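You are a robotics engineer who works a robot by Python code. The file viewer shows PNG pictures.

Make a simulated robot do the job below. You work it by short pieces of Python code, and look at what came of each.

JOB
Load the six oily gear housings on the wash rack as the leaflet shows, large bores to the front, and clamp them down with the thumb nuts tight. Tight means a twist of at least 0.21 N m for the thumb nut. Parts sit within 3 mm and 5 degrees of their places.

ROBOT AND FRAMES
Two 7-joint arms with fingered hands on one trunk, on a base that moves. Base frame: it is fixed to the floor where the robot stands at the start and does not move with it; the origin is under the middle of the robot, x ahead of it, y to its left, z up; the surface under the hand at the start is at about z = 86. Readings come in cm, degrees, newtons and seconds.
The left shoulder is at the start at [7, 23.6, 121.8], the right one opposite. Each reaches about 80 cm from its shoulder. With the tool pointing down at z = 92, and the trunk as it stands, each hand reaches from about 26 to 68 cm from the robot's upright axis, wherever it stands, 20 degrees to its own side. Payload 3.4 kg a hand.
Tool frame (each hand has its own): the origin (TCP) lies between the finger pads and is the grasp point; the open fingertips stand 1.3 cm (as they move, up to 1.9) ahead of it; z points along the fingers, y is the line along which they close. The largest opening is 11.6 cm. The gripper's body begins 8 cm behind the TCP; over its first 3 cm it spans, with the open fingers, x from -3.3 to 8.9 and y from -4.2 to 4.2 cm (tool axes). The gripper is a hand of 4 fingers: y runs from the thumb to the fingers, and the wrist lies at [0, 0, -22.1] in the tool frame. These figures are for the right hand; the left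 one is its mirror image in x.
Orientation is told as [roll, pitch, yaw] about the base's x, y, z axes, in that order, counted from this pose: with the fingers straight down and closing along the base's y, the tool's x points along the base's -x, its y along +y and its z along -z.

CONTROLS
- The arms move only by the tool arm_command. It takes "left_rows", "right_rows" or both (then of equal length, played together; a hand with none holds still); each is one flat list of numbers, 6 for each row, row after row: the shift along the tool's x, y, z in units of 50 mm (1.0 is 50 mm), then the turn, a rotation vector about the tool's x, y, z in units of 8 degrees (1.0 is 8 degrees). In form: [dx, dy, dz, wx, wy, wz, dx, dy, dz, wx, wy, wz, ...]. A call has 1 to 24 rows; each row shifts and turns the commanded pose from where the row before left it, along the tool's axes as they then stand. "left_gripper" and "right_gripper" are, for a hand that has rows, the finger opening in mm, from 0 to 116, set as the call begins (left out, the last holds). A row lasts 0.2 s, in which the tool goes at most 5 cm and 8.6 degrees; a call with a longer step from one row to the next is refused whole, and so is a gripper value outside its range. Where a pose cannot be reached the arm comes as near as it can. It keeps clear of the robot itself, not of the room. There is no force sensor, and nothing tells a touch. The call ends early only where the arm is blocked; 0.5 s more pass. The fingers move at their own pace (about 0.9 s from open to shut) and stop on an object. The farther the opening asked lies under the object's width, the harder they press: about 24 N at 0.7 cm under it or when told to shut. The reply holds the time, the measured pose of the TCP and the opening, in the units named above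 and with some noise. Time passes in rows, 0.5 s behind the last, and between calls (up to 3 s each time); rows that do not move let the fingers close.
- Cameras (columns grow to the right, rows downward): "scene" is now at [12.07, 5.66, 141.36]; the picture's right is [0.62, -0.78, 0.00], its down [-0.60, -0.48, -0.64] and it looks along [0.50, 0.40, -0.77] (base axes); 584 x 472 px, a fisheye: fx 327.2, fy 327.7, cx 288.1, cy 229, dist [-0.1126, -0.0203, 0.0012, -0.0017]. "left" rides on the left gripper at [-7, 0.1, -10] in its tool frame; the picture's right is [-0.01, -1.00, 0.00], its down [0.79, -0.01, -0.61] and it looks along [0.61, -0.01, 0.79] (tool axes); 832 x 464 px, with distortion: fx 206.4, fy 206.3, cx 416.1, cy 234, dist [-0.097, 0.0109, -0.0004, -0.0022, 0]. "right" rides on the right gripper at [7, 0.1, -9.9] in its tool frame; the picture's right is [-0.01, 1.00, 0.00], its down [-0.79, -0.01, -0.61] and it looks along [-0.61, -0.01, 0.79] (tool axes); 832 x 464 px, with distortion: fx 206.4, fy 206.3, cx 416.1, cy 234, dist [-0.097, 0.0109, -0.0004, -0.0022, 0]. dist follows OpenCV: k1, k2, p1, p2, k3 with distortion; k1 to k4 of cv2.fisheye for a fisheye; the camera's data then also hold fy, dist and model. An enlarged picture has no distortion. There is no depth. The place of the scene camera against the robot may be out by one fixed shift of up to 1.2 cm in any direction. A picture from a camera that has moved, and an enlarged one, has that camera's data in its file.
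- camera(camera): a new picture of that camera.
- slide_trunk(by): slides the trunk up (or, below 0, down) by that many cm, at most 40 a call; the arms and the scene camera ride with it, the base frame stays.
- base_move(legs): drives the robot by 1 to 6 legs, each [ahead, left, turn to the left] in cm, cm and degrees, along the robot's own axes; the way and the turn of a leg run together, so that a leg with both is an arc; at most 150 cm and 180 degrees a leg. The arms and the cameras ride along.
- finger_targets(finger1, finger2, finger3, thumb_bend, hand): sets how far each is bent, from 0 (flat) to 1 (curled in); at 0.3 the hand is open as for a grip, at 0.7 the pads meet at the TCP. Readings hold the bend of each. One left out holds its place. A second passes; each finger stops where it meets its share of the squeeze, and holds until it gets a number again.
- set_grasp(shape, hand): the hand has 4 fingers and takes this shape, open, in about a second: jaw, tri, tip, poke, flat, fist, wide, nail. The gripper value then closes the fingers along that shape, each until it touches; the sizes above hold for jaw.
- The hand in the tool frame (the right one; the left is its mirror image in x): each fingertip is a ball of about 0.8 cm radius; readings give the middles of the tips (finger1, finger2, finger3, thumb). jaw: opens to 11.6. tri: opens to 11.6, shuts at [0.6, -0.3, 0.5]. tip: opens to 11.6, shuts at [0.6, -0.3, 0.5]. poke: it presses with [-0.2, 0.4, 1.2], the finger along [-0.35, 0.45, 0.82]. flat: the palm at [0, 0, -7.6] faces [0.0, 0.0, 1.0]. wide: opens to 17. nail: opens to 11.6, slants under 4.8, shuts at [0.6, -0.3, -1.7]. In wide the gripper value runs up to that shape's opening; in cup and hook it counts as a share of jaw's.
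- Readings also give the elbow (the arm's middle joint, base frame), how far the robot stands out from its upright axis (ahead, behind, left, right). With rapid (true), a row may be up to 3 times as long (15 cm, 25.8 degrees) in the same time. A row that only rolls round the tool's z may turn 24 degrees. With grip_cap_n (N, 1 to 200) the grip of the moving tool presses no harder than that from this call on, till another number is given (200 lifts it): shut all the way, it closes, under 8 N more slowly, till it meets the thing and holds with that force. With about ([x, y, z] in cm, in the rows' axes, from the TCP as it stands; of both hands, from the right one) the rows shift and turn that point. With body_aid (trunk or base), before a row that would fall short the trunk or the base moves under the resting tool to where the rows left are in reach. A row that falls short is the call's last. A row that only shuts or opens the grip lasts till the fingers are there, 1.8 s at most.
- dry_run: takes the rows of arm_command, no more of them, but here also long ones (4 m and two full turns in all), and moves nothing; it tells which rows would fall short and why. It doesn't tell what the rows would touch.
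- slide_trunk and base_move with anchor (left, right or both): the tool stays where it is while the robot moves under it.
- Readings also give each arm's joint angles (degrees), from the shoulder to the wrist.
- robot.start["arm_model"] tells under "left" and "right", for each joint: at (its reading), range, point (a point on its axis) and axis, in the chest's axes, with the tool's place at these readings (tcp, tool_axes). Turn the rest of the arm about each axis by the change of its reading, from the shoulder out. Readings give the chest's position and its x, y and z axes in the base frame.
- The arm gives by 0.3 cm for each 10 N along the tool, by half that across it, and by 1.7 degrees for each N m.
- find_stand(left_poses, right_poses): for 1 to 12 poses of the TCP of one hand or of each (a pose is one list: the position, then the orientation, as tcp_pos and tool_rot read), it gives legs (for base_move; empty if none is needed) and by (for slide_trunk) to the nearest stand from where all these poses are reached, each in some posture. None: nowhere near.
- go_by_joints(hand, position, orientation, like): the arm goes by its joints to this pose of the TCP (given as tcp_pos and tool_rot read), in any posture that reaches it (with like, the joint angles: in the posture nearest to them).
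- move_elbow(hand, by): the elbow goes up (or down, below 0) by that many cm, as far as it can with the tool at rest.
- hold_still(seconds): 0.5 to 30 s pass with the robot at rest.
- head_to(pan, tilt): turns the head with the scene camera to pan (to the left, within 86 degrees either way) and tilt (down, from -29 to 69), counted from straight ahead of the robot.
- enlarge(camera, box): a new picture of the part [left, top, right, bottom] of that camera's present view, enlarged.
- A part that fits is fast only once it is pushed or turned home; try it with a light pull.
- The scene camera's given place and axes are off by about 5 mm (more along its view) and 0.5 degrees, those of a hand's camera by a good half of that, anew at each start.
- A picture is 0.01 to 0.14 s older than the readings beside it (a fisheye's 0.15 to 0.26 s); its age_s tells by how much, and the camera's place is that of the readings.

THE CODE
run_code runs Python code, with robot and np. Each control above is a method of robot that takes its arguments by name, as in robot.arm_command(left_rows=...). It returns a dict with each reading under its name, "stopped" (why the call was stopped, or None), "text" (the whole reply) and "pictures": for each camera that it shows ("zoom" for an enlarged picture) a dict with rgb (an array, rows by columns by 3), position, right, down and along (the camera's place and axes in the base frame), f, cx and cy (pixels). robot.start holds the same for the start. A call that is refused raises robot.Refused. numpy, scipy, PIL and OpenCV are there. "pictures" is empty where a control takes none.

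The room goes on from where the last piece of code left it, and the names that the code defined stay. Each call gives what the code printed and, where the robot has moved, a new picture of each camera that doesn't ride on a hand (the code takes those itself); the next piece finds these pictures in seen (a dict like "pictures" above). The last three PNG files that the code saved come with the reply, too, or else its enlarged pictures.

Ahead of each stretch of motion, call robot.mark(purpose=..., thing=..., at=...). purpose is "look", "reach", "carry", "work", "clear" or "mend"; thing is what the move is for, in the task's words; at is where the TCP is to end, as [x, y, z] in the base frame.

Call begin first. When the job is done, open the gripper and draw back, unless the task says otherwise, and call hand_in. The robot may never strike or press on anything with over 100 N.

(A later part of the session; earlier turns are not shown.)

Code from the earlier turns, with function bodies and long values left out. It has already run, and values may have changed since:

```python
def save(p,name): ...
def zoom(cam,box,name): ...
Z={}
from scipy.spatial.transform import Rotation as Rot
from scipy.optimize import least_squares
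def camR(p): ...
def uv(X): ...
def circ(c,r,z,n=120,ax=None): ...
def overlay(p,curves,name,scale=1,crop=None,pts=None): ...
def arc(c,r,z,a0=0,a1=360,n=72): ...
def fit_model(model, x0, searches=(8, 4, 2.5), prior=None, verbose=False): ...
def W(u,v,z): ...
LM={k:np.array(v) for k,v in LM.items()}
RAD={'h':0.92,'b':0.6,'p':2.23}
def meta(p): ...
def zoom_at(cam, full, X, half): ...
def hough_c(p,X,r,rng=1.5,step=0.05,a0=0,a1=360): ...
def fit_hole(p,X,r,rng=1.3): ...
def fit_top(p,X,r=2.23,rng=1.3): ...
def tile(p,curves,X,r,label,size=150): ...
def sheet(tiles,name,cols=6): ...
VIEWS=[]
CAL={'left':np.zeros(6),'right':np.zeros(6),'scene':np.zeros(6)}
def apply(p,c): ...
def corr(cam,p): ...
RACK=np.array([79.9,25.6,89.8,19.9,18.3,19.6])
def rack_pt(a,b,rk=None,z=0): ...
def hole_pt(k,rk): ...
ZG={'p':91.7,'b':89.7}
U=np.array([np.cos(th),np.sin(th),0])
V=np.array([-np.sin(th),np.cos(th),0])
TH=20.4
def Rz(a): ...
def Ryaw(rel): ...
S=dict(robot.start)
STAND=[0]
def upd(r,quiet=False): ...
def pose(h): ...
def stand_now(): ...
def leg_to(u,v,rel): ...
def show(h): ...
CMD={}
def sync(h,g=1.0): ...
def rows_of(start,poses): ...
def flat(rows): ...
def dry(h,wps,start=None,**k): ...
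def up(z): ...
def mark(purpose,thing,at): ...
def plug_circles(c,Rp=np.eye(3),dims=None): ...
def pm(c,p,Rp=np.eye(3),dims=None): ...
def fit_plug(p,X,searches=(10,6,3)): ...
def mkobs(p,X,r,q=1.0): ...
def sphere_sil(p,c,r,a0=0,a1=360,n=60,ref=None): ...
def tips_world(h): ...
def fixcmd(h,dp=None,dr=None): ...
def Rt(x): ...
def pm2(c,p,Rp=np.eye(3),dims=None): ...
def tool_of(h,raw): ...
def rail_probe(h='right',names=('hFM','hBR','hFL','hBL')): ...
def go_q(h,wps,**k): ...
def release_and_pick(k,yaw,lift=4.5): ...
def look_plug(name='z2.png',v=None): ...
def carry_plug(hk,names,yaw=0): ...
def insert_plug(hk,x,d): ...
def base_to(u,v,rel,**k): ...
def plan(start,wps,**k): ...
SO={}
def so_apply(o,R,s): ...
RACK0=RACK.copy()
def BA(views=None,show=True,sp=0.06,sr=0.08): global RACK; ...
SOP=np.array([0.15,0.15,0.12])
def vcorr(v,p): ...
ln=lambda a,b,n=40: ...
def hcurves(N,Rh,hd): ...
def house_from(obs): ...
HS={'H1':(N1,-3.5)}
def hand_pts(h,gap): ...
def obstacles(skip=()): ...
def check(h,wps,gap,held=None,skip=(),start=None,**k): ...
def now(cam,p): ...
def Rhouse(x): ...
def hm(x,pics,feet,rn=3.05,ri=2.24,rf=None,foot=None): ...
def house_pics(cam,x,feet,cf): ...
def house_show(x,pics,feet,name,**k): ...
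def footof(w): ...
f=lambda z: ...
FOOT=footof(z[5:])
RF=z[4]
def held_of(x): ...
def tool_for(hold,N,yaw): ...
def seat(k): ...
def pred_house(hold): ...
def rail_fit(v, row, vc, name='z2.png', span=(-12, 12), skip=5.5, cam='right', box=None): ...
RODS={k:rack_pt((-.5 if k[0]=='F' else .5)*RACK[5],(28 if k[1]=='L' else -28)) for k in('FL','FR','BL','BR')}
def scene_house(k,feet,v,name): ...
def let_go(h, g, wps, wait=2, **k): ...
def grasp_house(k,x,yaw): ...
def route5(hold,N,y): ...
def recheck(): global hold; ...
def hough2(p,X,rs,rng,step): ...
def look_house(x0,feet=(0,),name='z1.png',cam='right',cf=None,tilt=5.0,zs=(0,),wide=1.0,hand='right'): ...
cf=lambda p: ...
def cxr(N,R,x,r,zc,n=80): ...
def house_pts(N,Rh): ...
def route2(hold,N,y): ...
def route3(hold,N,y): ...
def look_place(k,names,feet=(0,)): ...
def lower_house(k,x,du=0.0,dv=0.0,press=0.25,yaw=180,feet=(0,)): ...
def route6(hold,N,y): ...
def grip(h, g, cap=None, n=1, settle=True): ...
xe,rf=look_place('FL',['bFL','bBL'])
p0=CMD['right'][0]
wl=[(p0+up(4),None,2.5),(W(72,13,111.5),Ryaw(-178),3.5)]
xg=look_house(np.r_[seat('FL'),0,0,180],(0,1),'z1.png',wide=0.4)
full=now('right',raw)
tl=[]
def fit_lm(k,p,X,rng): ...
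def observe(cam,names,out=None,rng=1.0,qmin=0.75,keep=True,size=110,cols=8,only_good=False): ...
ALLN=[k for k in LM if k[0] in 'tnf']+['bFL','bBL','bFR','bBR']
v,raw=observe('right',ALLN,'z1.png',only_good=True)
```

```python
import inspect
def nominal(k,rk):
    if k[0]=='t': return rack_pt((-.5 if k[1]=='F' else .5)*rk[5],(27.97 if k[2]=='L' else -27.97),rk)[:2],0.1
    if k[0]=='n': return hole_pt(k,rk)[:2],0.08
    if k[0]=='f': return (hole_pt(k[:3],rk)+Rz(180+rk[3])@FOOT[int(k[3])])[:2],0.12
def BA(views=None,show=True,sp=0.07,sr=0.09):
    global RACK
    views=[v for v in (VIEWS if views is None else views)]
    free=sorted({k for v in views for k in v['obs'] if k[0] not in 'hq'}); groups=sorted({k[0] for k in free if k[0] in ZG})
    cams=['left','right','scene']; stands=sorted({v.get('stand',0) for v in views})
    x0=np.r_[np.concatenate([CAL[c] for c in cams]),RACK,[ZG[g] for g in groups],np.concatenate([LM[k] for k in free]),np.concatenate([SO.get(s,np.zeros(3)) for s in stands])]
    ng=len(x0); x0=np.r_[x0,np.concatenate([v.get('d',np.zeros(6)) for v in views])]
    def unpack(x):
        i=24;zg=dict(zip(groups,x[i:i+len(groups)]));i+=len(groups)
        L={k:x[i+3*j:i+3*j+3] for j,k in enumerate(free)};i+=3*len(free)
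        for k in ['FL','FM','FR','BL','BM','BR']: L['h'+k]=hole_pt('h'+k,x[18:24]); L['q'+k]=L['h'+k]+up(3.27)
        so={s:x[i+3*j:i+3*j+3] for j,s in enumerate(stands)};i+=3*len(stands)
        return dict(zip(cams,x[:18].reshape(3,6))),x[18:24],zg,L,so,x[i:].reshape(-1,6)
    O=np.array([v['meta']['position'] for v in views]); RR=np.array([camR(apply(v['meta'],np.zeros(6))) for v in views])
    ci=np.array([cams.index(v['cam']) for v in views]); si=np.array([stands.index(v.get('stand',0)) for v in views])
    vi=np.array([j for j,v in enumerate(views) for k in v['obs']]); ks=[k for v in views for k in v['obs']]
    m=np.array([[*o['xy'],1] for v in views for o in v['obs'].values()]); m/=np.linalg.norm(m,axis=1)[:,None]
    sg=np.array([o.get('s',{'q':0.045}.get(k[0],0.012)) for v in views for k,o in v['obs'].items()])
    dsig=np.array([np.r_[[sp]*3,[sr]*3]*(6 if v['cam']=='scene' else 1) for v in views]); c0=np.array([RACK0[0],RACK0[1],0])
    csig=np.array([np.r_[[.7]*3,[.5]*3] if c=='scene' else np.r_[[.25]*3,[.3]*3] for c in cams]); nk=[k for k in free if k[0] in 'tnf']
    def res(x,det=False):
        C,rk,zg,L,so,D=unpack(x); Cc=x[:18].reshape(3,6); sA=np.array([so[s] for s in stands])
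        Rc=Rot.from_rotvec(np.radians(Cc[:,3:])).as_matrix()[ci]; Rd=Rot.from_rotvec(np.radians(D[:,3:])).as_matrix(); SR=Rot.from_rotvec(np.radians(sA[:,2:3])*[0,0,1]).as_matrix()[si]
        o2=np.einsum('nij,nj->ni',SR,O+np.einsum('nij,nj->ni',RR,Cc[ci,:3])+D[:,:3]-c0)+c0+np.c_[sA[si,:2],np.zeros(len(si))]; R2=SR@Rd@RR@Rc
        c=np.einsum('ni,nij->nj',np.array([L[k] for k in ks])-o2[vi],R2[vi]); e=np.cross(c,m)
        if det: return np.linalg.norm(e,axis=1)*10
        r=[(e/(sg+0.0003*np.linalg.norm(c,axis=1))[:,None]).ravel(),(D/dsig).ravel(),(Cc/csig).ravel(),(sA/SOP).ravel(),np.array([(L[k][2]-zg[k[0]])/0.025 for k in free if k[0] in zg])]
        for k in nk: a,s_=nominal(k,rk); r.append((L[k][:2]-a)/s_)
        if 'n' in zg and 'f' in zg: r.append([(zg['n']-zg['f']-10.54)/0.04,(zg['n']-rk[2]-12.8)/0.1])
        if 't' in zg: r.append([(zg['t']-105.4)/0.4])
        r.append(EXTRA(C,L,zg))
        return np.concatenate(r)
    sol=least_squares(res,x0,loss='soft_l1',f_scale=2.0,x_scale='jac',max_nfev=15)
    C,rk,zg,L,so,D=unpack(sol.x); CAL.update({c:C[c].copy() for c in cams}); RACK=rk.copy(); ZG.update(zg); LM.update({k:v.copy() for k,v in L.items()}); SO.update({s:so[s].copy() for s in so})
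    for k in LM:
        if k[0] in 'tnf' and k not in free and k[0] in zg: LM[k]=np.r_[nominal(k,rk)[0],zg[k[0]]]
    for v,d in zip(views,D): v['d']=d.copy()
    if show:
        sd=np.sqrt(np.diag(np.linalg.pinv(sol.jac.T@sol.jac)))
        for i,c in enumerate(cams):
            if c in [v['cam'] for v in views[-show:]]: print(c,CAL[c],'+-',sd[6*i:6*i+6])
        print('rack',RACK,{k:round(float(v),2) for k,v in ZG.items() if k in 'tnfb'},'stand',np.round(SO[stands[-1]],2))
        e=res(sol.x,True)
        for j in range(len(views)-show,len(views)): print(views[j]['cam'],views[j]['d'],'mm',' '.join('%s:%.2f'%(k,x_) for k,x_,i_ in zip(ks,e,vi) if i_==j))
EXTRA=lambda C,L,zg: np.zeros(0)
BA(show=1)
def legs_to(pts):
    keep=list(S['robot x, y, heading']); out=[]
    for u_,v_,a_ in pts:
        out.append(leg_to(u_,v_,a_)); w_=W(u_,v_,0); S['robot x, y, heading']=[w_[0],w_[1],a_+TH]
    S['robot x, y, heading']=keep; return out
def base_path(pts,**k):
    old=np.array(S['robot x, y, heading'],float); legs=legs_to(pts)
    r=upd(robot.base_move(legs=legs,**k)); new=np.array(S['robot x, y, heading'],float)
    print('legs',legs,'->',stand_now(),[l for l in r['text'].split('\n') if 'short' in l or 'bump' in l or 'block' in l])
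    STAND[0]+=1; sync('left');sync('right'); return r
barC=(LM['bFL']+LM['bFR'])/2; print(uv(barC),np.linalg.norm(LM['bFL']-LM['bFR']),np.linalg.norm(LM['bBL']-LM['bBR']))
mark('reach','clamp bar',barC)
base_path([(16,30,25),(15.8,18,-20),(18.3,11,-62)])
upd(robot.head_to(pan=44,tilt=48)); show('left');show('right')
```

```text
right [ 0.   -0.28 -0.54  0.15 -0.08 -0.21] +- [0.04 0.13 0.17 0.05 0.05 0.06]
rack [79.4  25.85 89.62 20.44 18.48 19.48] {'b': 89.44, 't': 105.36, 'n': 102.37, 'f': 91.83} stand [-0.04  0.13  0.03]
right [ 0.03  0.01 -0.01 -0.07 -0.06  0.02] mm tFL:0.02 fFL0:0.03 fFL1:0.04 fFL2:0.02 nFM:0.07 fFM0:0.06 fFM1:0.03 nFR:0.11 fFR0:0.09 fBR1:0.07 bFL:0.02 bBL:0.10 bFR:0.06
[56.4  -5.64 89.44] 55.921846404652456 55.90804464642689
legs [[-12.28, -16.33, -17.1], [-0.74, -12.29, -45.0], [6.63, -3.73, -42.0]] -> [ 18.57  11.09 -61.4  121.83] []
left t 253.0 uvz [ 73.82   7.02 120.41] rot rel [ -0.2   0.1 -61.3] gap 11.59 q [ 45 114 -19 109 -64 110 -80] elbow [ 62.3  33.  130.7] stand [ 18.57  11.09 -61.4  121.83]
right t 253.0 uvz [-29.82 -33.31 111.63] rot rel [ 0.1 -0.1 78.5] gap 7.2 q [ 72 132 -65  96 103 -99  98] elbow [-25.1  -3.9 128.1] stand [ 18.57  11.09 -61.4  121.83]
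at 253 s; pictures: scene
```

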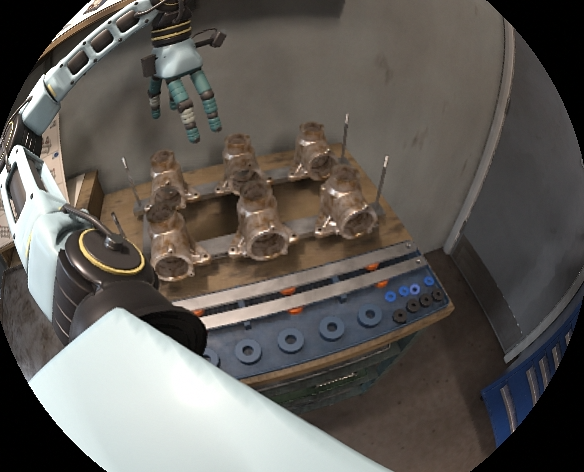

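```python
vL,raw=observe('left',ALLN,'z1.png',only_good=True); save(raw,'z3.png')
for k,o in vL['obs'].items(): print(k,uv(o['X']-LM[k])[:2],end=' ')
vS,raw=observe('scene',ALLN,'z2.png',only_good=True,rng=1.2)
print()
for k,o in vS['obs'].items(): print(k,uv(o['X']-LM[k])[:2],end=' ')
```

```text
tBL [ 0.14 -0.12] nFL [ 0.2 -0.1] fFL0 [ 0.19 -0.12] fFL2 [ 0.14 -0.11] fFM0 [ 0.15 -0.15] fFM1 [ 0.15 -0.13] fFM2 [ 0.12 -0.13] nBL [ 0.27 -0.06] fBL0 [ 0.28 -0.07] fBL2 [ 0.23 -0.07] fBM1 [ 0.17 -0.08] bFL [ 0.13 -0.06] bBL [ 0.14 -0.05] 
tFL [-0.37 -0.01] nFL [0.43 0.15] fFM1 [0.32 0.15] fFM2 [0.3  0.14] nFR [0.36 0.24] fFR1 [0.27 0.29] nBL [0.29 0.18] fBL2 [0.29 0.19] nBM [0.26 0.22] fBM1 [0.24 0.22] fBM2 [0.26 0.23] nBR [0.2  0.14] fBR1 [0.23 0.18] bFR [0.31 0.12] bBR [0.34 0.12]
at 253 s; pictures: z1.png, z3.png, z2.png
```

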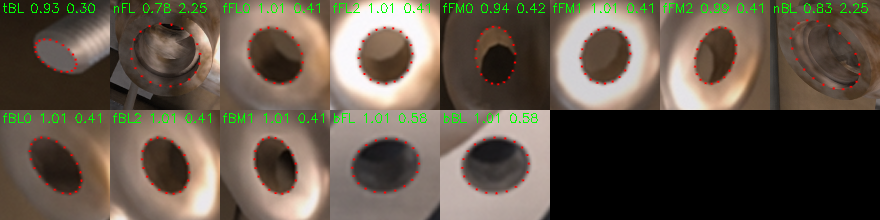

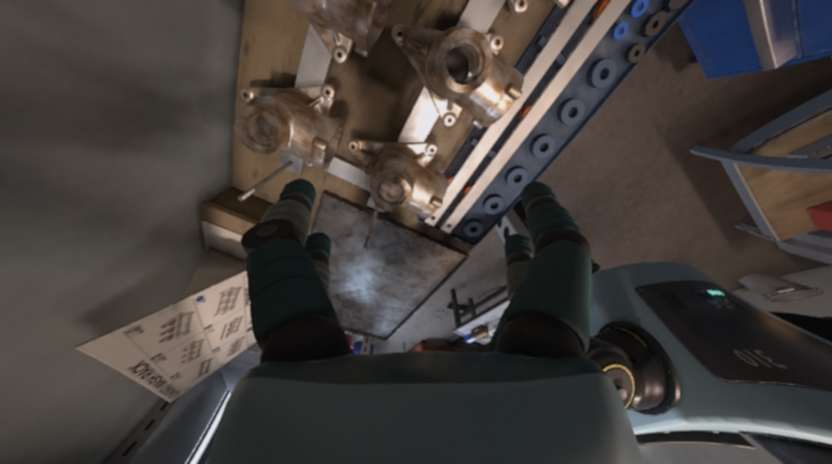

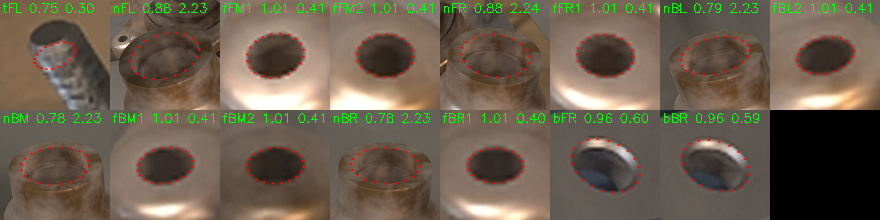

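```python
del vS['obs']['tFL']; BA(show=2)
def rod_model(p,X,rr=0.4):
    # top face and the two side outlines of the plain shaft below the thread
    o=np.array(p['position']); d=(X-o)[:2]; d/=np.linalg.norm(d); n=np.array([-d[1],d[0],0])
    return [(p,arc(X,0.3,X[2],0,359,30),dict(minstr=1.2))]+[(p,np.linspace(X+s*rr*n-up(0.25),X+s*rr*n-up(2.4),14),dict(minstr=1.5,inner=X-up(1.3))) for s in(-1,1)]
def fit_rod(p,X,searches=(7,4,2.5)):
    x,q=fit_model(lambda y:rod_model(p,np.r_[y[:2],X[2]],y[2]),[X[0],X[1],0.39],searches=searches,prior=lambda y:np.array([(y[2]-0.39)/0.02]))
    return np.r_[x[:2],X[2]],x[2],q
def obs_rods(v,keys,name='z1.png',add=True):
    cam=v['cam']; full=vcorr(v,robot.camera(camera=cam)['pictures'][cam]); tl=[]
    for k in keys:
        z=zoom_at(cam,full,LM['t'+k]-up(1),2.5)
        if z is None: continue
        p=vcorr(v,z); X,rr,q=fit_rod(p,LM['t'+k]); print(k,uv(X-LM['t'+k])[:2],round(rr,3),q)
        tl.append(tile(p,[m[1] for m in rod_model(p,X,rr)],X-up(0.8),1.1,k,size=220))
        if add and q[1]>40: v['obs']['t'+k]=mkobs(p,X,0.3); v['obs']['t'+k]['s']=0.02
    sheet(tl,name)
obs_rods(vS,['FL','FR','BL','BR'],'z1.png')
Z['sA_bar']=vcorr(vS,zoom('scene',[255,262,335,330],'z2.png'))
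Z['lA_bar']=vcorr(vL,zoom('left',[470,40,590,150],'z3.png'))
```

```text
left [-0.17 -0.05  0.19  0.01 -0.03 -0.11] +- [0.12 0.15 0.17 0.12 0.12 0.12]
scene [-0.06  0.68 -1.1   0.19 -0.35 -0.24] +- [0.18 0.21 0.22 0.19 0.19 0.18]
rack [79.41 25.85 89.68 20.45 18.47 19.48] {'b': 89.5, 't': 105.33, 'n': 102.44, 'f': 91.89} stand [-0.1   0.03  0.03]
left [-0.01  0.01 -0.01  0.    0.01  0.01] mm tBL:0.03 nFL:0.03 fFL0:0.11 fFL2:0.07 fFM0:0.06 fFM1:0.04 fFM2:0.06 nBL:0.08 fBL0:0.04 fBL2:0.06 fBM1:0.03 bFL:0.03 bBL:0.07
scene [-0.22 -0.28 -0.13  0.05 -0.15 -0.02] mm nFL:0.11 fFM1:0.03 fFM2:0.11 nFR:0.24 fFR1:0.14 nBL:0.06 fBL2:0.07 nBM:0.09 fBM1:0.07 fBM2:0.06 nBR:0.19 fBR1:0.01 bFR:0.11 bBR:0.16
FL [-0.01 -0.05] 0.377 (0.14, 58, 58)
FR [-0.01  0.01] 0.218 (0.26, 52, 56)
BL [-0.59 -0.16] 0.115 (0.19, 40, 48)
BR [0.06 0.08] 0.098 (0.33, 49, 56)
at 253 s; pictures: z1.png, z2.png, z3.png
```

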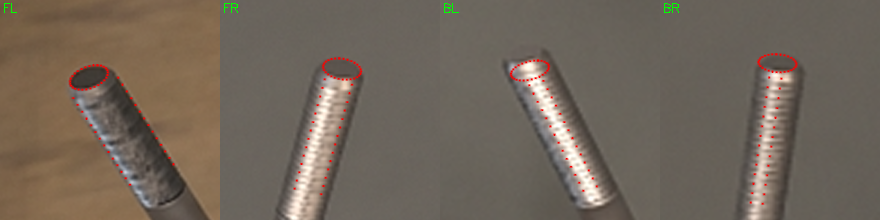

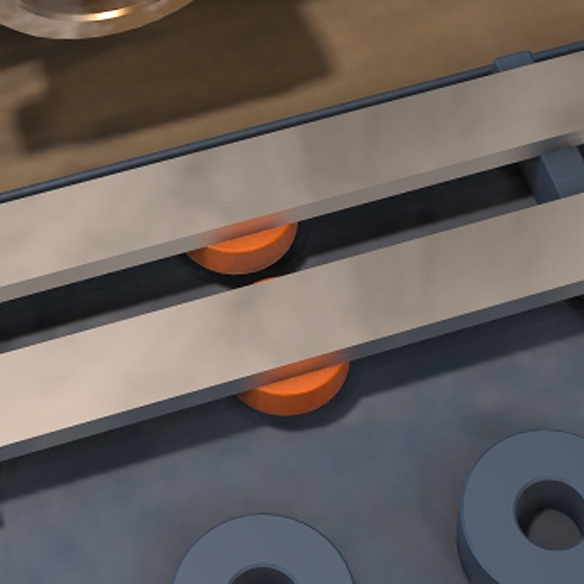

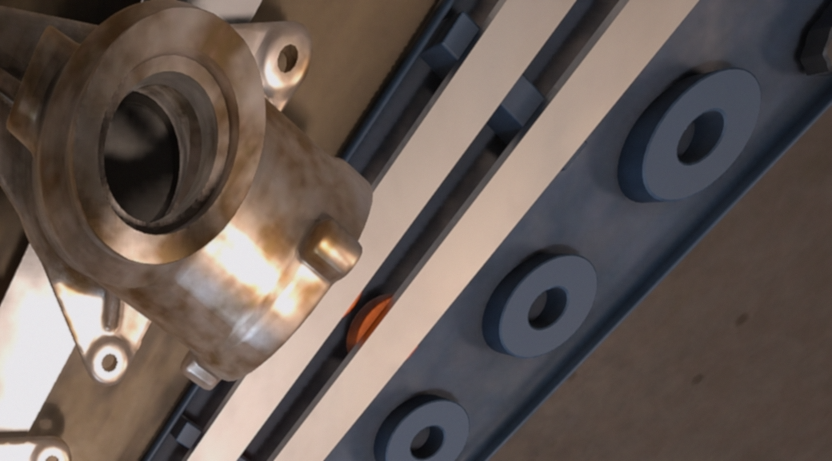

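```python
for k in('tFR','tBL','tBR'): vS['obs'].pop(k,None)
full=vcorr(vS,robot.camera(camera='scene')['pictures']['scene']); tl=[]
for k in ['FR','BL','BR']:
    p=vcorr(vS,zoom_at('scene',full,LM['t'+k]-up(1),2.5)); X=LM['t'+k]
    tl.append(tile(p,[m[1][::2] for m in rod_model(p,X,0.39)],X-up(0.5),0.7,k,size=300))
sheet(tl,'z1.png')
def bar_frame(a,b):
    c=(a+b)/2; ex=(a-b)/np.linalg.norm(a-b); ez=np.array([0,0,1.]); ey=np.cross(ez,ex); ey/=np.linalg.norm(ey); return c,np.c_[ex,ey,np.cross(ex,ey)]   # x to the left end, y to the front
cF,RFb=bar_frame(LM['bFL'],LM['bFR']); cB,RBb=bar_frame(LM['bBL'],LM['bBR']); print(uv(cF),uv(cB),uv(RFb[:,0]),uv(RBb[:,0]),uv(RFb[:,1]))
def bline(c,R,x0,x1,y,z,n=30): return c+np.c_[np.linspace(x0,x1,n),np.full(n,y),np.full(n,z)]@R.T
def bpad(c,R,x,r,z,a0,a1,n=20): return c+(arc([x,0],r,z,a0,a1,n))@R.T
p=Z['sA_bar']; p2=Z['lA_bar']
def bm(w):
    hw,t,px,pr,pz,pr2,pz2=w; o=[]
    for c,R in((cF,RFb),(cB,RBb)):
        for a_,b_ in((-7,-2.5),(2.5,6)):
            o+=[(p,bline(c,R,a_,b_,-hw,0),dict(minstr=2)),(p,bline(c,R,a_,b_,hw,0),dict(minstr=0.7)),(p,bline(c,R,a_,b_,hw,-t),dict(minstr=2))]
    o+=[(p,bpad(cF,RFb,px,pr,pz,60,140),dict(minstr=1,inner=cF)),(p,bpad(cF,RFb,px,pr2,pz2,60,150),dict(minstr=2,inner=cF))]
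    o+=[(p2,bline(cF,RFb,-14,5,hw,0),dict(minstr=2)),(p2,bline(cF,RFb,-14,5,-hw,0),dict(minstr=2)),(p2,bline(cF,RFb,-6,-2.5,-hw,-t),dict(minstr=1)),(p2,bpad(cF,RFb,px,pr,pz,-120,-60),dict(minstr=1,inner=cF)),(p2,bpad(cF,RFb,px,pr2,pz2,-120,-60),dict(minstr=1,inner=cF))]
    return o
w,q=fit_model(bm,[1.3,0.8,0,1.8,-0.8,1.8,-1.9],searches=(9,5,3)); print(w,q)
overlay(p,[m[1] for m in bm(w) if m[0] is p],'z2.png'); overlay(p2,[m[1] for m in bm(w) if m[0] is p2],'z3.png')
```

```text
[56.4  -5.65 89.5 ] [60.99 -5.62 89.51] [-0.01  1.    0.  ] [-0.01  1.    0.  ] [-1.   -0.01  0.  ]
[ 1.3   0.81  0.    1.79 -0.85  1.81 -2.01] (0.2, 526, 527)
at 253 s; pictures: z1.png, z2.png, z3.png
```

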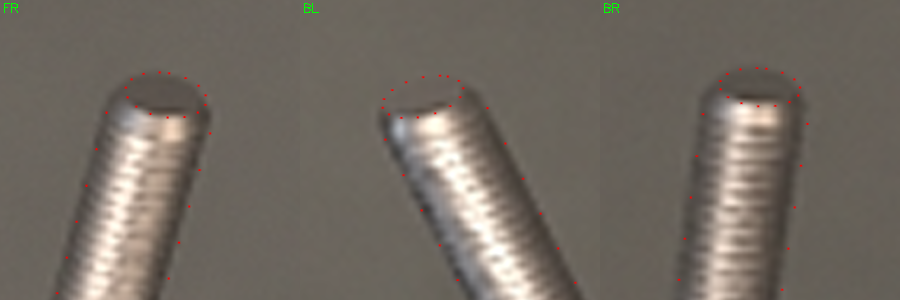

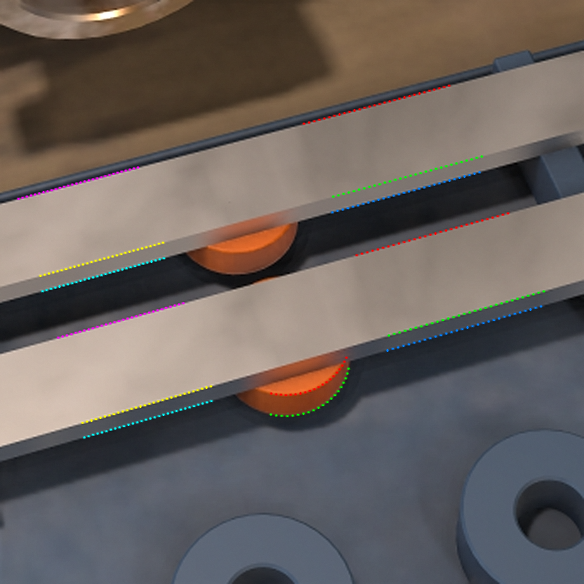

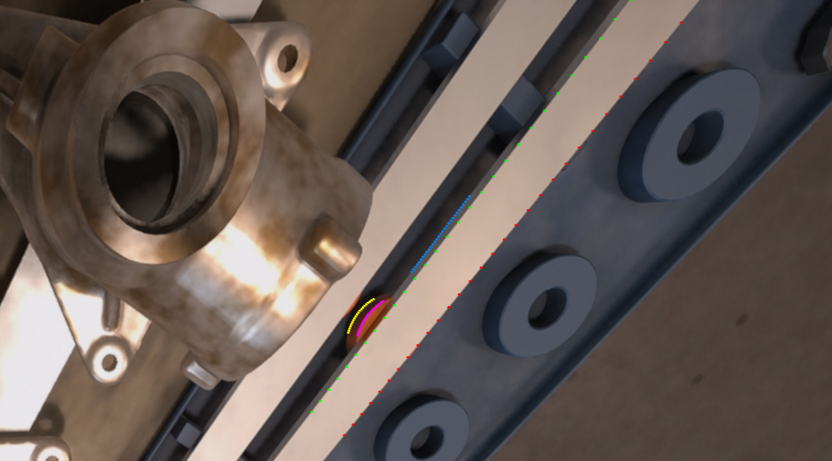

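```python
sync('left')
yawF=np.degrees(np.arctan2(RFb[1,0],RFb[0,0]))-TH-180; print(yawF)
gF=cF-0.1*U+up(-0.08)
wps=[(W(62,-1,112),Ryaw(-80)),(gF+up(14),Ryaw(yawF)),(gF+up(3.2),None,3)]
check('left',wps+[(gF,None)],3.2,blend=5)
r=dry('left',[w_[:2] for w_ in wps]+[(gF,None),(gF+up(19),None),(W(93.2,-3.5,108.5),None),(W(93.2,-3.5,103),None)])
assert 'every row' in r['text']
mark('reach','clamp bar',gF)
go_q('left',wps,grip=32,cap=200,blend=5); sync('left',0.5)
print(S['left_fingertips'])
vL,raw=observe('left',ALLN,'z1.png',only_good=True); save(raw,'z3.png'); BA(show=1)
p=vcorr(vL,zoom('left',[340,150,490,290],'z2.png'))
def tips_pic(h,praw):
    tp,tR=tool_of(h,praw); return tp+np.array(S[h+'_fingertips'])@tR.T
praw=zoom('left',[330,160,500,280],'z2.png'); p=corr('left',praw)
overlay(p,[sphere_sil(p,c,0.8) for c in tips_pic('left',praw)],'z2.png')
```

```text
-89.67978367860658
13 rows; near: {'H3': (2.5, [56, -6, 95])}
dry: every row is in reach
left fingertips at the last pose, as now bent (base frame): [[95.5, 29.7, 102.6], [94.1, 33.2, 102.6], [81.8, 28.6, 102.5], [83.1, 25.0, 102.5]]
12 rows; meas-cmd uvz [ 0.18  0.02 -0.1 ] rot [ 0.1  -0.4  -0.12]
left t 256.7 uvz [56.48 -5.63 92.52] rot rel [  0.4   0.1 -89.8] gap 3.13 q [-37 126  16 137 -89  52 -55] elbow [ 67.5  15.8 133.4] stand [ 18.57  11.09 -61.4  121.75]
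[[-1.87, 2.38, 0.4], [1.89, 2.36, 0.42], [1.89, -2.38, 0.55], [-1.94, -2.34, 0.48]]
left [-0.17 -0.05  0.2   0.02 -0.03 -0.11] +- [0.12 0.14 0.17 0.12 0.12 0.12]
rack [79.41 25.85 89.68 20.45 18.47 19.48] {'b': 89.5, 't': 105.34, 'n': 102.45, 'f': 91.89} stand [-0.1   0.03  0.03]
left [-0.01 -0.   -0.01 -0.    0.    0.  ] mm fFM2:0.01
at 257 s; pictures: scene, z1.png, z3.png, z2.png
```

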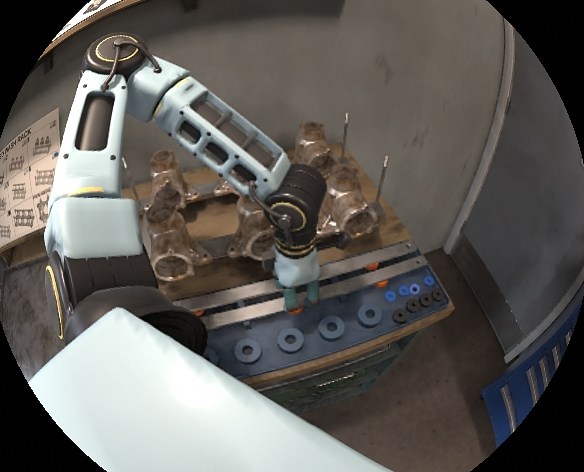

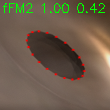

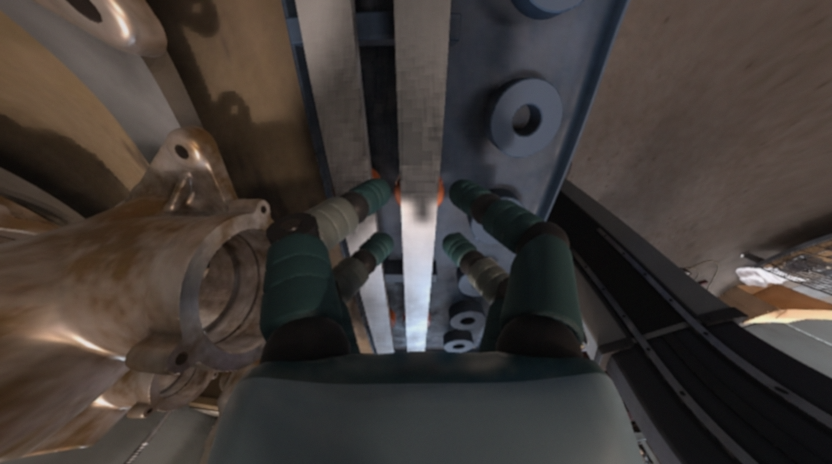

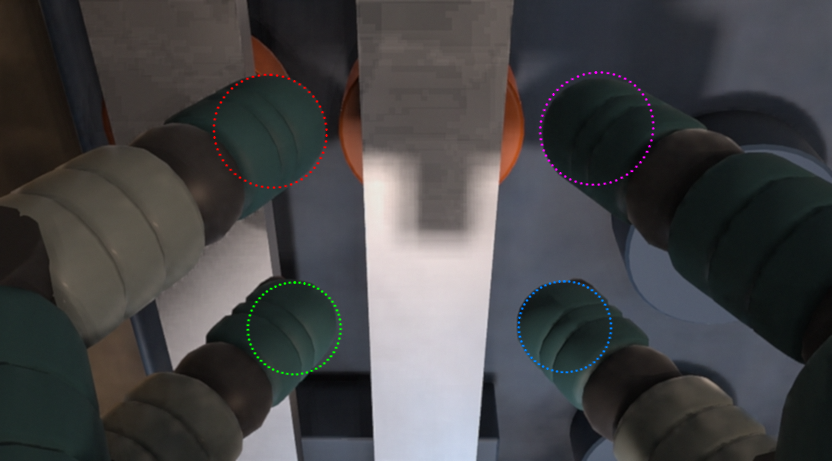

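```python
def barR(x): return Rz(TH+90+x[3])@Rot.from_euler('yx',[x[4],x[5]],degrees=True).as_matrix()   # yaw, pitch (left end down +), roll
def bar_pics(x,cf,cam='left'):
    full=cf(robot.camera(camera=cam)['pictures'][cam]); R=barR(x); out=[]
    for xc,half in((-6.3,3.2),(0,2.6),(7.5,3.2),(15,3.0)):
        z=zoom_at(cam,full,x[:3]+R[:,0]*xc,half); out.append(None if z is None else cf(z))
    return out
def bar_model(x,pics,hw=1.3,held=True):
    c=np.array(x[:3]);R=barR(x);o=[]
    for p,(a,b) in zip(pics,((-8.8,-3.8),(-0.7,0.7),(5.0,10.5),(11.5,15.5))):
        if p is None or (a==-0.7): continue
        for s in(-1,1): o.append((p,bline(c,R,a,b,s*hw,0,24),dict(minstr=1.0,inner=c+R[:,0]*(a+b)/2)))
    if pics[1] is not None:
        for a0,a1 in((52,128),(-128,-52)): o.append((pics[1],bpad(c,R,0,1.8,-0.84,a0,a1,24),dict(minstr=0.8,chan=(1,0,-1),pol=0,inner=c)))
    return o
def bar_show(x,pics,name):
    M=bar_model(x,pics); R=barR(x)
    sheet([tile(p,[m[1] for m in M if m[0] is p],x[:3]+R[:,0]*xc,hf,'bar',size=230) for p,xc,hf in zip(pics,(-6.3,0,7.5,13.5),(1.9,1.6,1.9,1.6)) if p is not None],name)
def look_bar(x0,cf=None,name='z1.png',zprior=None,searches=(14,7,3.5)):
    cf=(lambda p:now('left',p)) if cf is None else cf; x0=np.array(x0,float); pics=bar_pics(x0,cf)
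    x,q=fit_model(lambda x:bar_model(x,pics),x0,searches=searches,prior=lambda x:np.r_[(x[5]-x0[5])/0.5,(x[:3]-x0[:3])/1.0])
    bar_show(x,pics,name); raw=robot.camera(camera='left')['pictures']['left']; tp,tR=tool_of('left',raw)
    print('bar',uv(x[:3]),'yaw,pitch,roll',x[3:],q,'in tool',(x[:3]-tp)@tR,'tool',uv(tp)); return x
x0=np.r_[cF,yawF+90,0,0]
xb=look_bar(x0,cf=lambda p:vcorr(vL,p))
print(uv(cF))
```

```text
bar [56.4  -5.65 89.52] yaw,pitch,roll [ 0.4  -0.04 -0.03] (0.09, 184, 192) in tool [-0.06 -0.11  3.12] tool [56.5  -5.58 92.64]
[56.4  -5.65 89.5 ]
at 257 s; pictures: z1.png
```

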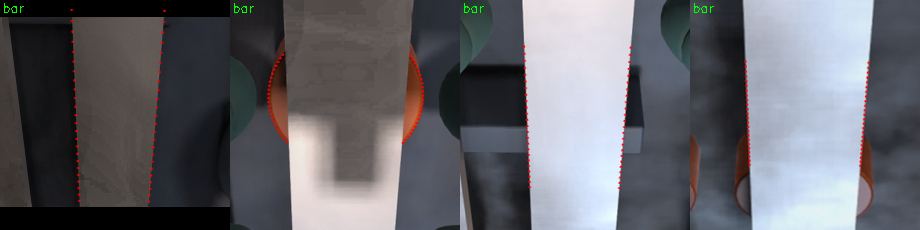

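```python
p0=CMD['left'][0]; Rg=Ryaw(-90+xb[3])
go_q('left',[(p0-0.28*U-0.06*V+up(-1.6),Rg,1.2),(p0-0.3*U-0.06*V+up(-2.55),None,0.6),(p0-0.8*U-0.06*V+up(-3.15),None,0.4)],blend=0.3)
print(S['left_fingertips'])
x1=look_bar(xb-np.r_[0.4*U,0,0,0],name='z1.png',searches=(25,10,4))
z=zoom('scene',[262,275,335,335],'z2.png')
```

```text
6 rows; meas-cmd uvz [-0.01  0.03  0.1 ] rot [ 0.   0.  -0.2]
left t 258.6 uvz [55.58 -5.67 89.52] rot rel [  0.    0.  -89.8] gap 3.33 q [-46 129  18 136 -95  47 -49] elbow [ 68.2  13.2 132.4] stand [ 18.57  11.09 -61.4  121.72]
[[-1.87, 2.63, 0.53], [1.91, 2.59, 0.49], [1.89, -2.38, 0.55], [-1.94, -2.34, 0.48]]
bar [56.31 -5.72 89.55] yaw,pitch,roll [ 0.31 -0.07 -0.22] (0.25, 178, 191) in tool [0.03 0.59 0.01] tool [55.72 -5.76 89.56]
at 259 s; pictures: scene, z1.png, z2.png
```

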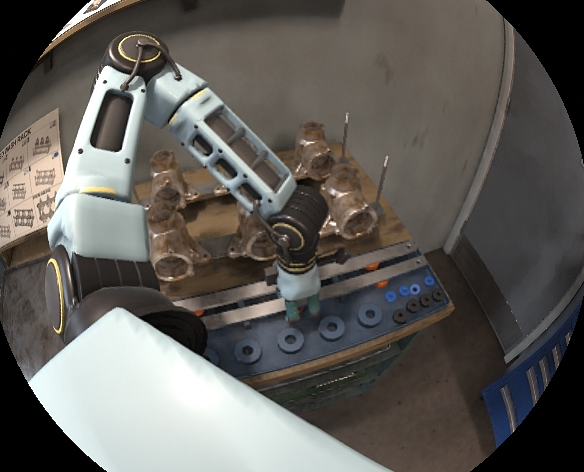

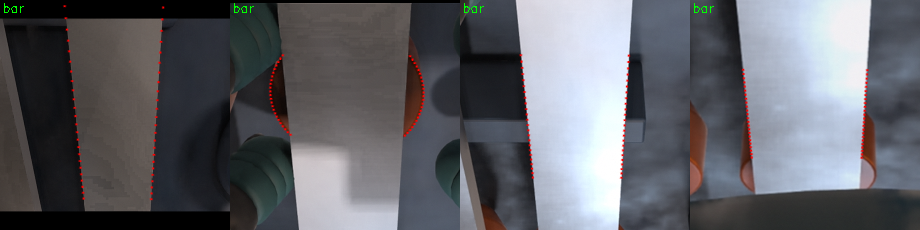

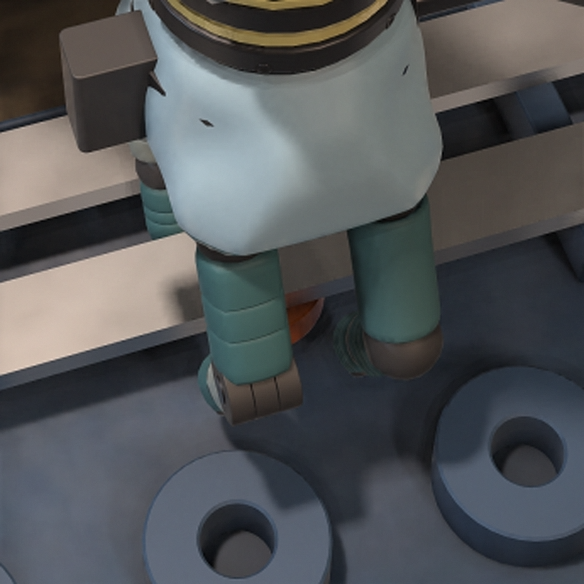

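```python
grip('left',0,cap=200,n=4)
x2=look_bar(x1,name='z1.png',searches=(25,10,4))
```

```text
gap 1.78 tips [[-1.87, 2.55, 0.49], [1.87, 2.58, 0.42], [2.0, -1.15, 0.41], [-1.84, -0.98, 0.36]]
bar [56.27 -5.75 89.54] yaw,pitch,roll [ 0.31  0.11 -0.19] (0.08, 178, 185) in tool [ 0.    0.66 -0.07] tool [55.6  -5.75 89.47]
at 261 s; pictures: scene, z1.png
```

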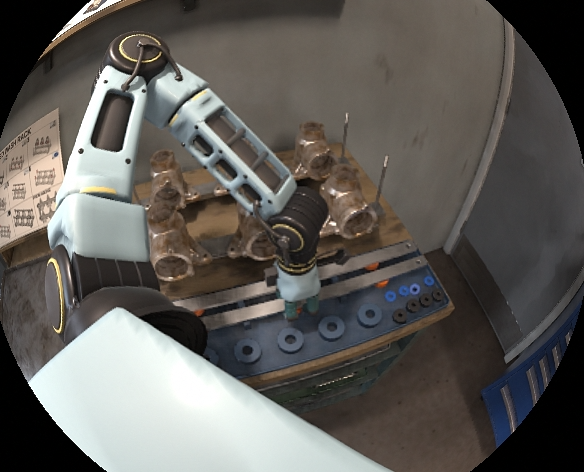

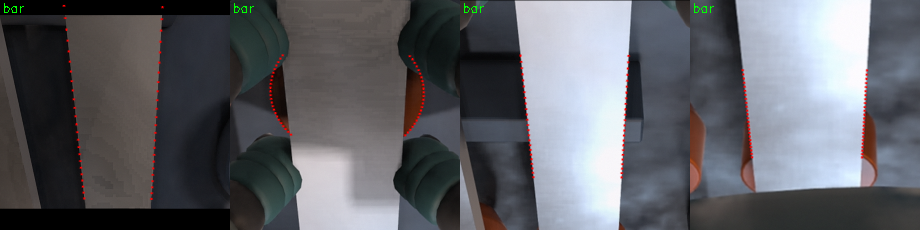

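```python
def held_bar(x):
    raw=robot.camera(camera='left')['pictures']['left']; tp,tR=tool_of('left',raw); return (x[:3]-tp)@tR,tR.T@barR(x)
def pred_bar(hb):
    raw=robot.camera(camera='left')['pictures']['left']; tp,tR=tool_of('left',raw); R=Rz(-TH-90)@tR@hb[1]
    e=Rot.from_matrix(R).as_euler('yxz',degrees=True); return np.r_[tp+tR@hb[0],e[2],e[0],e[1]]
hb=held_bar(x2)
mark('carry','clamp bar',rack_pt(RACK[5]/2,0,z=13.7))
go_q('left',[(CMD['left'][0]+up(4),None)],v=1.5,acc=0.5)
x3=look_bar(pred_bar(hb),name='z1.png',searches=(20,9,4)); print(S['left_fingertips'])
z=zoom('scene',[170,225,450,345],'z2.png')
```

```text
6 rows; meas-cmd uvz [-0.04  0.01  0.23] rot [-0.   0.4 -0.3]
left t 262.8 uvz [55.55 -5.69 93.65] rot rel [ -0.4   0.  -89.9] gap 1.78 q [-36 126  17 139 -87  53 -54] elbow [ 67.6  16.  133.9] stand [ 18.57  11.09 -61.4  121.72]
bar [56.3  -5.77 93.54] yaw,pitch,roll [0.58 0.47 0.76] (0.09, 181, 188) in tool [ 0.01  0.67 -0.03] tool [55.63 -5.78 93.52]
[[-1.87, 2.55, 0.49], [1.87, 2.58, 0.42], [2.0, -1.15, 0.41], [-1.85, -0.99, 0.31]]
at 263 s; pictures: scene, z1.png, z2.png
```

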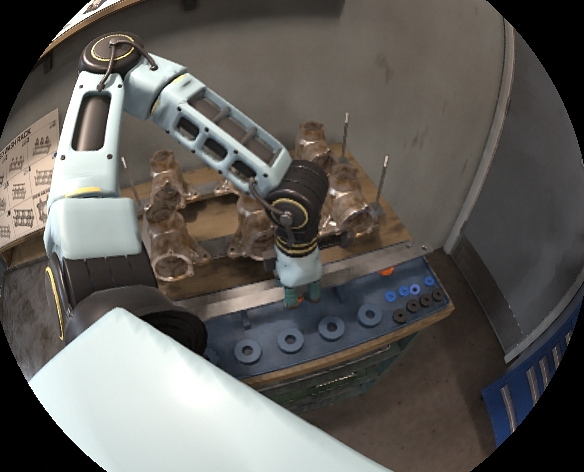

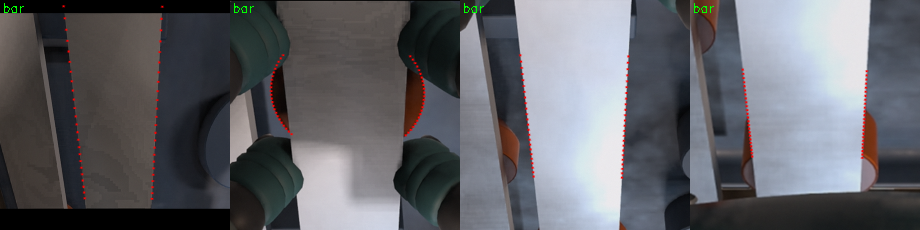

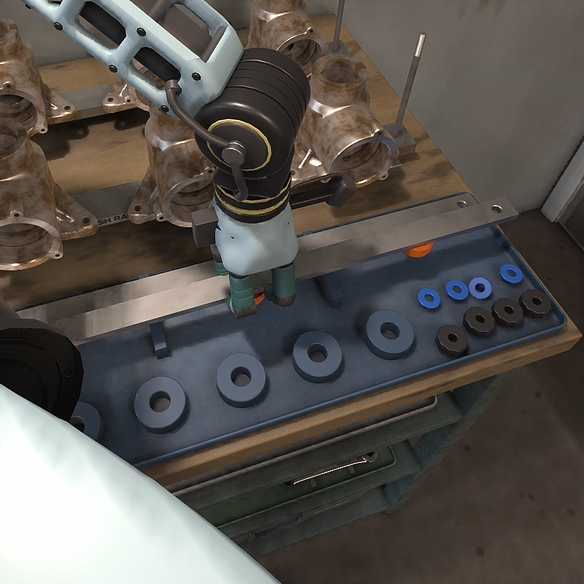

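```python
hb=held_bar(x3); sync('left',0.5)
def bar_target(row,ztop):
    a,b=LM['t'+row+'L'].copy(),LM['t'+row+'R'].copy(); a[2]=b[2]=ztop; return bar_frame(a,b)
def tool_for_bar(hb,c,Rb): R=Rb@hb[1].T; return c-R@hb[0],R
c,Rb=bar_target('B',ZG['t']+1.9); print(uv(c),uv(LM['tBL']),uv(LM['tBR']),np.linalg.norm(LM['tBL']-LM['tBR']))
barpts=np.vstack([bline(hb[0],hb[1],-29.7,29.7,s*1.3,z,60) for s in(-1,1) for z in(0,-0.8)]+[bpad(hb[0],hb[1],x_,1.8,-2,0,359,12) for x_ in(-18.5,0,18.5)])
wps=[tool_for_bar(hb,W(57,-5.2,108.8),Rb)+(3.5,),tool_for_bar(hb,np.r_[c[:2]-2*U[:2],108.8],Rb)+(3.8,),tool_for_bar(hb,c,Rb)+(1.5,)]
check('left',wps,2,held=barpts,acc=0.7,blend=6)
r=dry('left',[w_[:2] for w_ in wps]); assert 'every row' in r['text']
go_q('left',wps,acc=0.7,blend=6,hold=1)
vL,raw=observe('left',ALLN,'z2.png',only_good=True); save(raw,'z3.png')
SN=[k for k in ALLN if k[0] in 'nf']+['bBR']
vS,raw=observe('scene',SN,None,only_good=True,rng=1.2)
BA(show=2)
x4=look_bar(pred_bar(hb),cf=lambda p:vcorr(vL,p),name='z1.png',searches=(20,9,4))
def ends(x): R=barR(x); return x[:3]+R[:,0]*27.96,x[:3]-R[:,0]*27.96
eL,eR=ends(x4); print('tip-hole L',uv(LM['tBL']-eL),'R',uv(LM['tBR']-eR))
```

```text
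[ 93.16  -3.44 107.24] [ 93.11  24.52 105.33] [ 93.21 -31.41 105.34] 55.937319915524405
19 rows; near: {'rodFL': (2.9, [72, -4, 109]), 'rodFR': (2.9, [72, -4, 109]), 'rodBL': (1.6, [92, -3, 107]), 'rodBR': (1.6, [92, -3, 107]), 'H1': (3.0, [92, -3, 107]), 'H4': (3.0, [92, -3, 107]), 'H5': (3.1, [92, -3, 107]), 'H3': (3.3, [56, -6, 97])}
dry: every row is in reach
left fingertips at the last pose, as now bent (base frame): [[90.8, 28.1, 106.8], [89.5, 31.7, 106.8], [86.1, 30.4, 106.8], [87.5, 26.9, 106.9]]
20 rows; meas-cmd uvz [ 0.08  0.07 -0.03] rot [0.04 0.12 0.19]
left t 267.4 uvz [ 92.57  -3.38 107.17] rot rel [  0.3   0.4 -90.2] gap 1.74 q [ -43  122   23   56  -58   84 -136] elbow [ 68.8  15.8 131.2] stand [ 18.57  11.09 -61.4  121.65]
left [-0.17 -0.07  0.16 -0.04  0.   -0.05] +- [0.11 0.14 0.16 0.1  0.1  0.1 ]
scene [-0.04  0.71 -1.1   0.2  -0.34 -0.22] +- [0.17 0.2  0.21 0.18 0.18 0.17]
rack [79.42 25.84 89.67 20.43 18.48 19.48] {'b': 89.49, 't': 105.32, 'n': 102.44, 'f': 91.88} stand [-0.14  0.08  0.07]
left [-0.05  0.05  0.04  0.05  0.09  0.02] mm fFL2:0.17 nFM:0.04 fFM2:0.08 fFR1:0.01 fBL2:0.06 fBM0:0.03 fBM2:0.03 fBR1:0.08
scene [-0.16 -0.21 -0.07  0.03 -0.09 -0.06] mm nFL:0.07 fFL2:0.11 nFM:0.10 fFM1:0.07 fFM2:0.06 nFR:0.17 fFR1:0.08 fBL2:0.06 fBM1:0.05 fBM2:0.05 fBR1:0.11 bBR:0.09
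bar [ 93.27  -3.32 107.1 ] yaw,pitch,roll [-0.04  0.3   0.51] (0.13, 169, 176) in tool [0.12 0.59 0.01] tool [ 92.69  -3.44 107.1 ]
tip-hole L [-0.17 -0.13 -1.63] R [-0.06 -0.15 -1.92]
at 267 s; pictures: scene, z2.png, z3.png, z1.png
```

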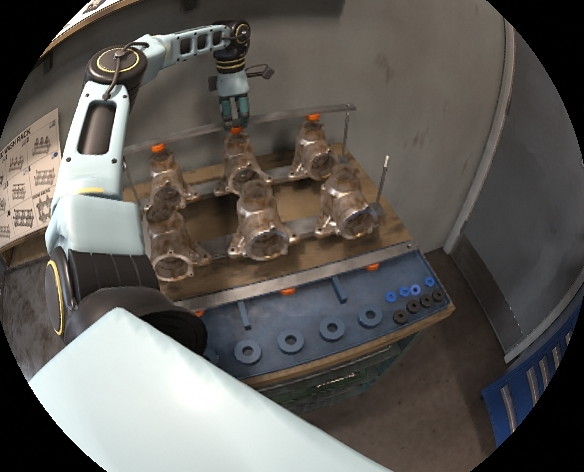

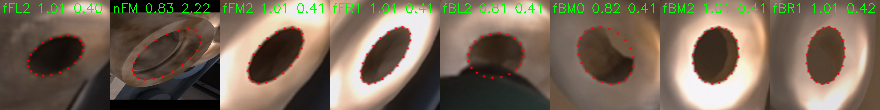

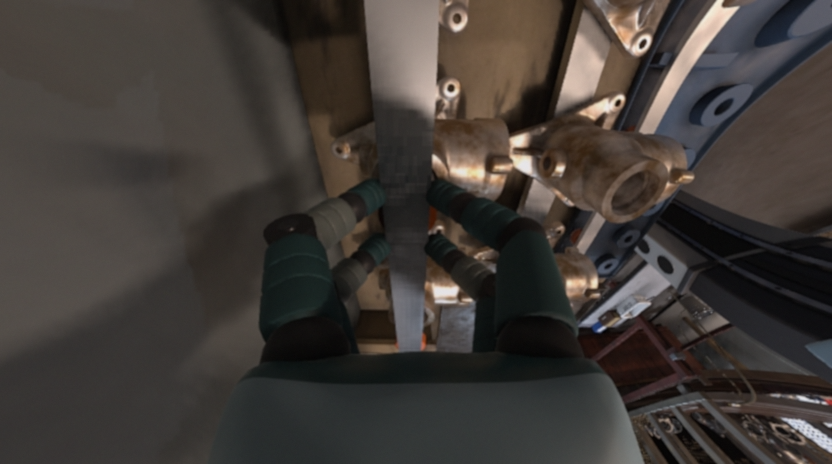

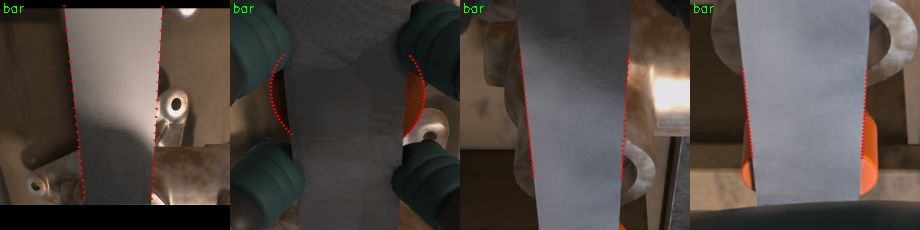

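```python
def end_curves(x,s):
    c=np.array(x[:3]);R=barR(x)
    return [bpad(c,R,s*27.96,0.59,0,0,359,30),bline(c,R,s*22,s*29.7,1.3,0),bline(c,R,s*22,s*29.7,-1.3,0),bline(c,R,s*22,s*29.7,1.3,-0.8)]
def show_ends(x,v,row,name='z1.png'):
    full=vcorr(v,robot.camera(camera='scene')['pictures']['scene']); tl=[]; out={}
    for s,k in((1,'L'),(-1,'R')):
        e=x[:3]+barR(x)[:,0]*s*27.96; p=vcorr(v,zoom_at('scene',full,e-up(0.8),3.0)); X=LM['t'+row+k]
        tl.append(tile(p,[c_[::2] for c_ in end_curves(x,s)]+[m[1] for m in rod_model(p,X,0.39)][1:],e-up(0.8),1.8,k,size=420))
        Xh,rr,q=fit_hole(p,e,0.59,0.5); print(k,'hole seen at',uv(Xh-e),round(rr,2),round(q,2)); out[k]=(p,Xh,q)
    sheet(tl,name); return out
E4=show_ends(x4,vS,'B')
```

```text
L hole seen at [ 0.17 -0.13  0.  ] 0.57 0.15
R hole seen at [ 0.05 -0.01  0.  ] 0.58 0.85
at 267 s; pictures: z1.png
```

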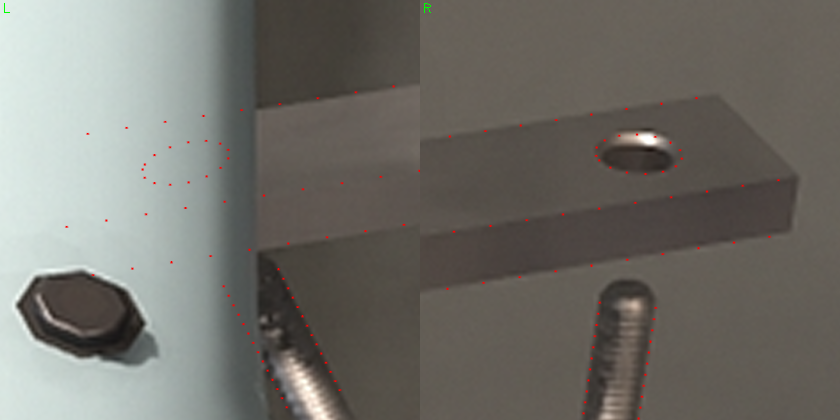

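```python
def bar_move(x,row,ztop,extra=None):
    # commanded pose that takes the measured bar to the rods' line at this height
    c,Rb=bar_target(row,ztop); dR=Rb@barR(x).T; rv=Rot.from_matrix(dR).as_rotvec(); rv=rv-Rb[:,0]*(rv@Rb[:,0])*0.5; dR=Rot.from_rotvec(rv).as_matrix()
    raw=robot.camera(camera='left')['pictures']['left']; tp,_=tool_of('left',raw); lever=x[:3]-tp; p0,Rc=CMD['left']
    return p0+(c-x[:3])-(dR@lever-lever),dR@Rc
def look_bar_full(row):
    vL,raw=observe('left',ALLN,None,only_good=True); vS,raw=observe('scene',SN,None,only_good=True,rng=1.2); BA(show=0)
    print('landmarks',len(vL['obs']),len(vS['obs']))
    x=look_bar(pred_bar(hb),cf=lambda p:vcorr(vL,p),name='z2.png',searches=(20,9,4))
    eL,eR=ends(x); print('tip-hole L',uv(LM['t'+row+'L']-eL),'R',uv(LM['t'+row+'R']-eR)); show_ends(x,vS,row); return x
pt,Rt_=bar_move(x4,'B',ZG['t']+0.8+0.3)
go_q('left',[(pt-0.015*U,Rt_)],v=0.4,hold=2)
x5=look_bar_full('B')
```

```text
4 rows; meas-cmd uvz [-0.06 -0.03 -0.06] rot [-0.06 -0.13  0.07]
left t 269.1 uvz [ 92.3   -3.62 106.47] rot rel [  0.8   0.6 -90.2] gap 1.75 q [ -43  122   22   58  -58   82 -135] elbow [ 68.8  15.9 130.9] stand [ 18.57  11.09 -61.4  121.65]
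landmarks 7 12
bar [ 93.06  -3.47 106.54] yaw,pitch,roll [-0.13  0.05  0.17] (0.11, 168, 177) in tool [0.1  0.64 0.07] tool [ 92.42  -3.57 106.6 ]
tip-hole L [-0.    0.02 -1.2 ] R [ 0.2   0.   -1.24]
L hole seen at [ 0.02 -0.02  0.  ] 0.6 0.42
R hole seen at [-0.02  0.03  0.  ] 0.58 0.86
at 269 s; pictures: scene, z2.png, z1.png
```

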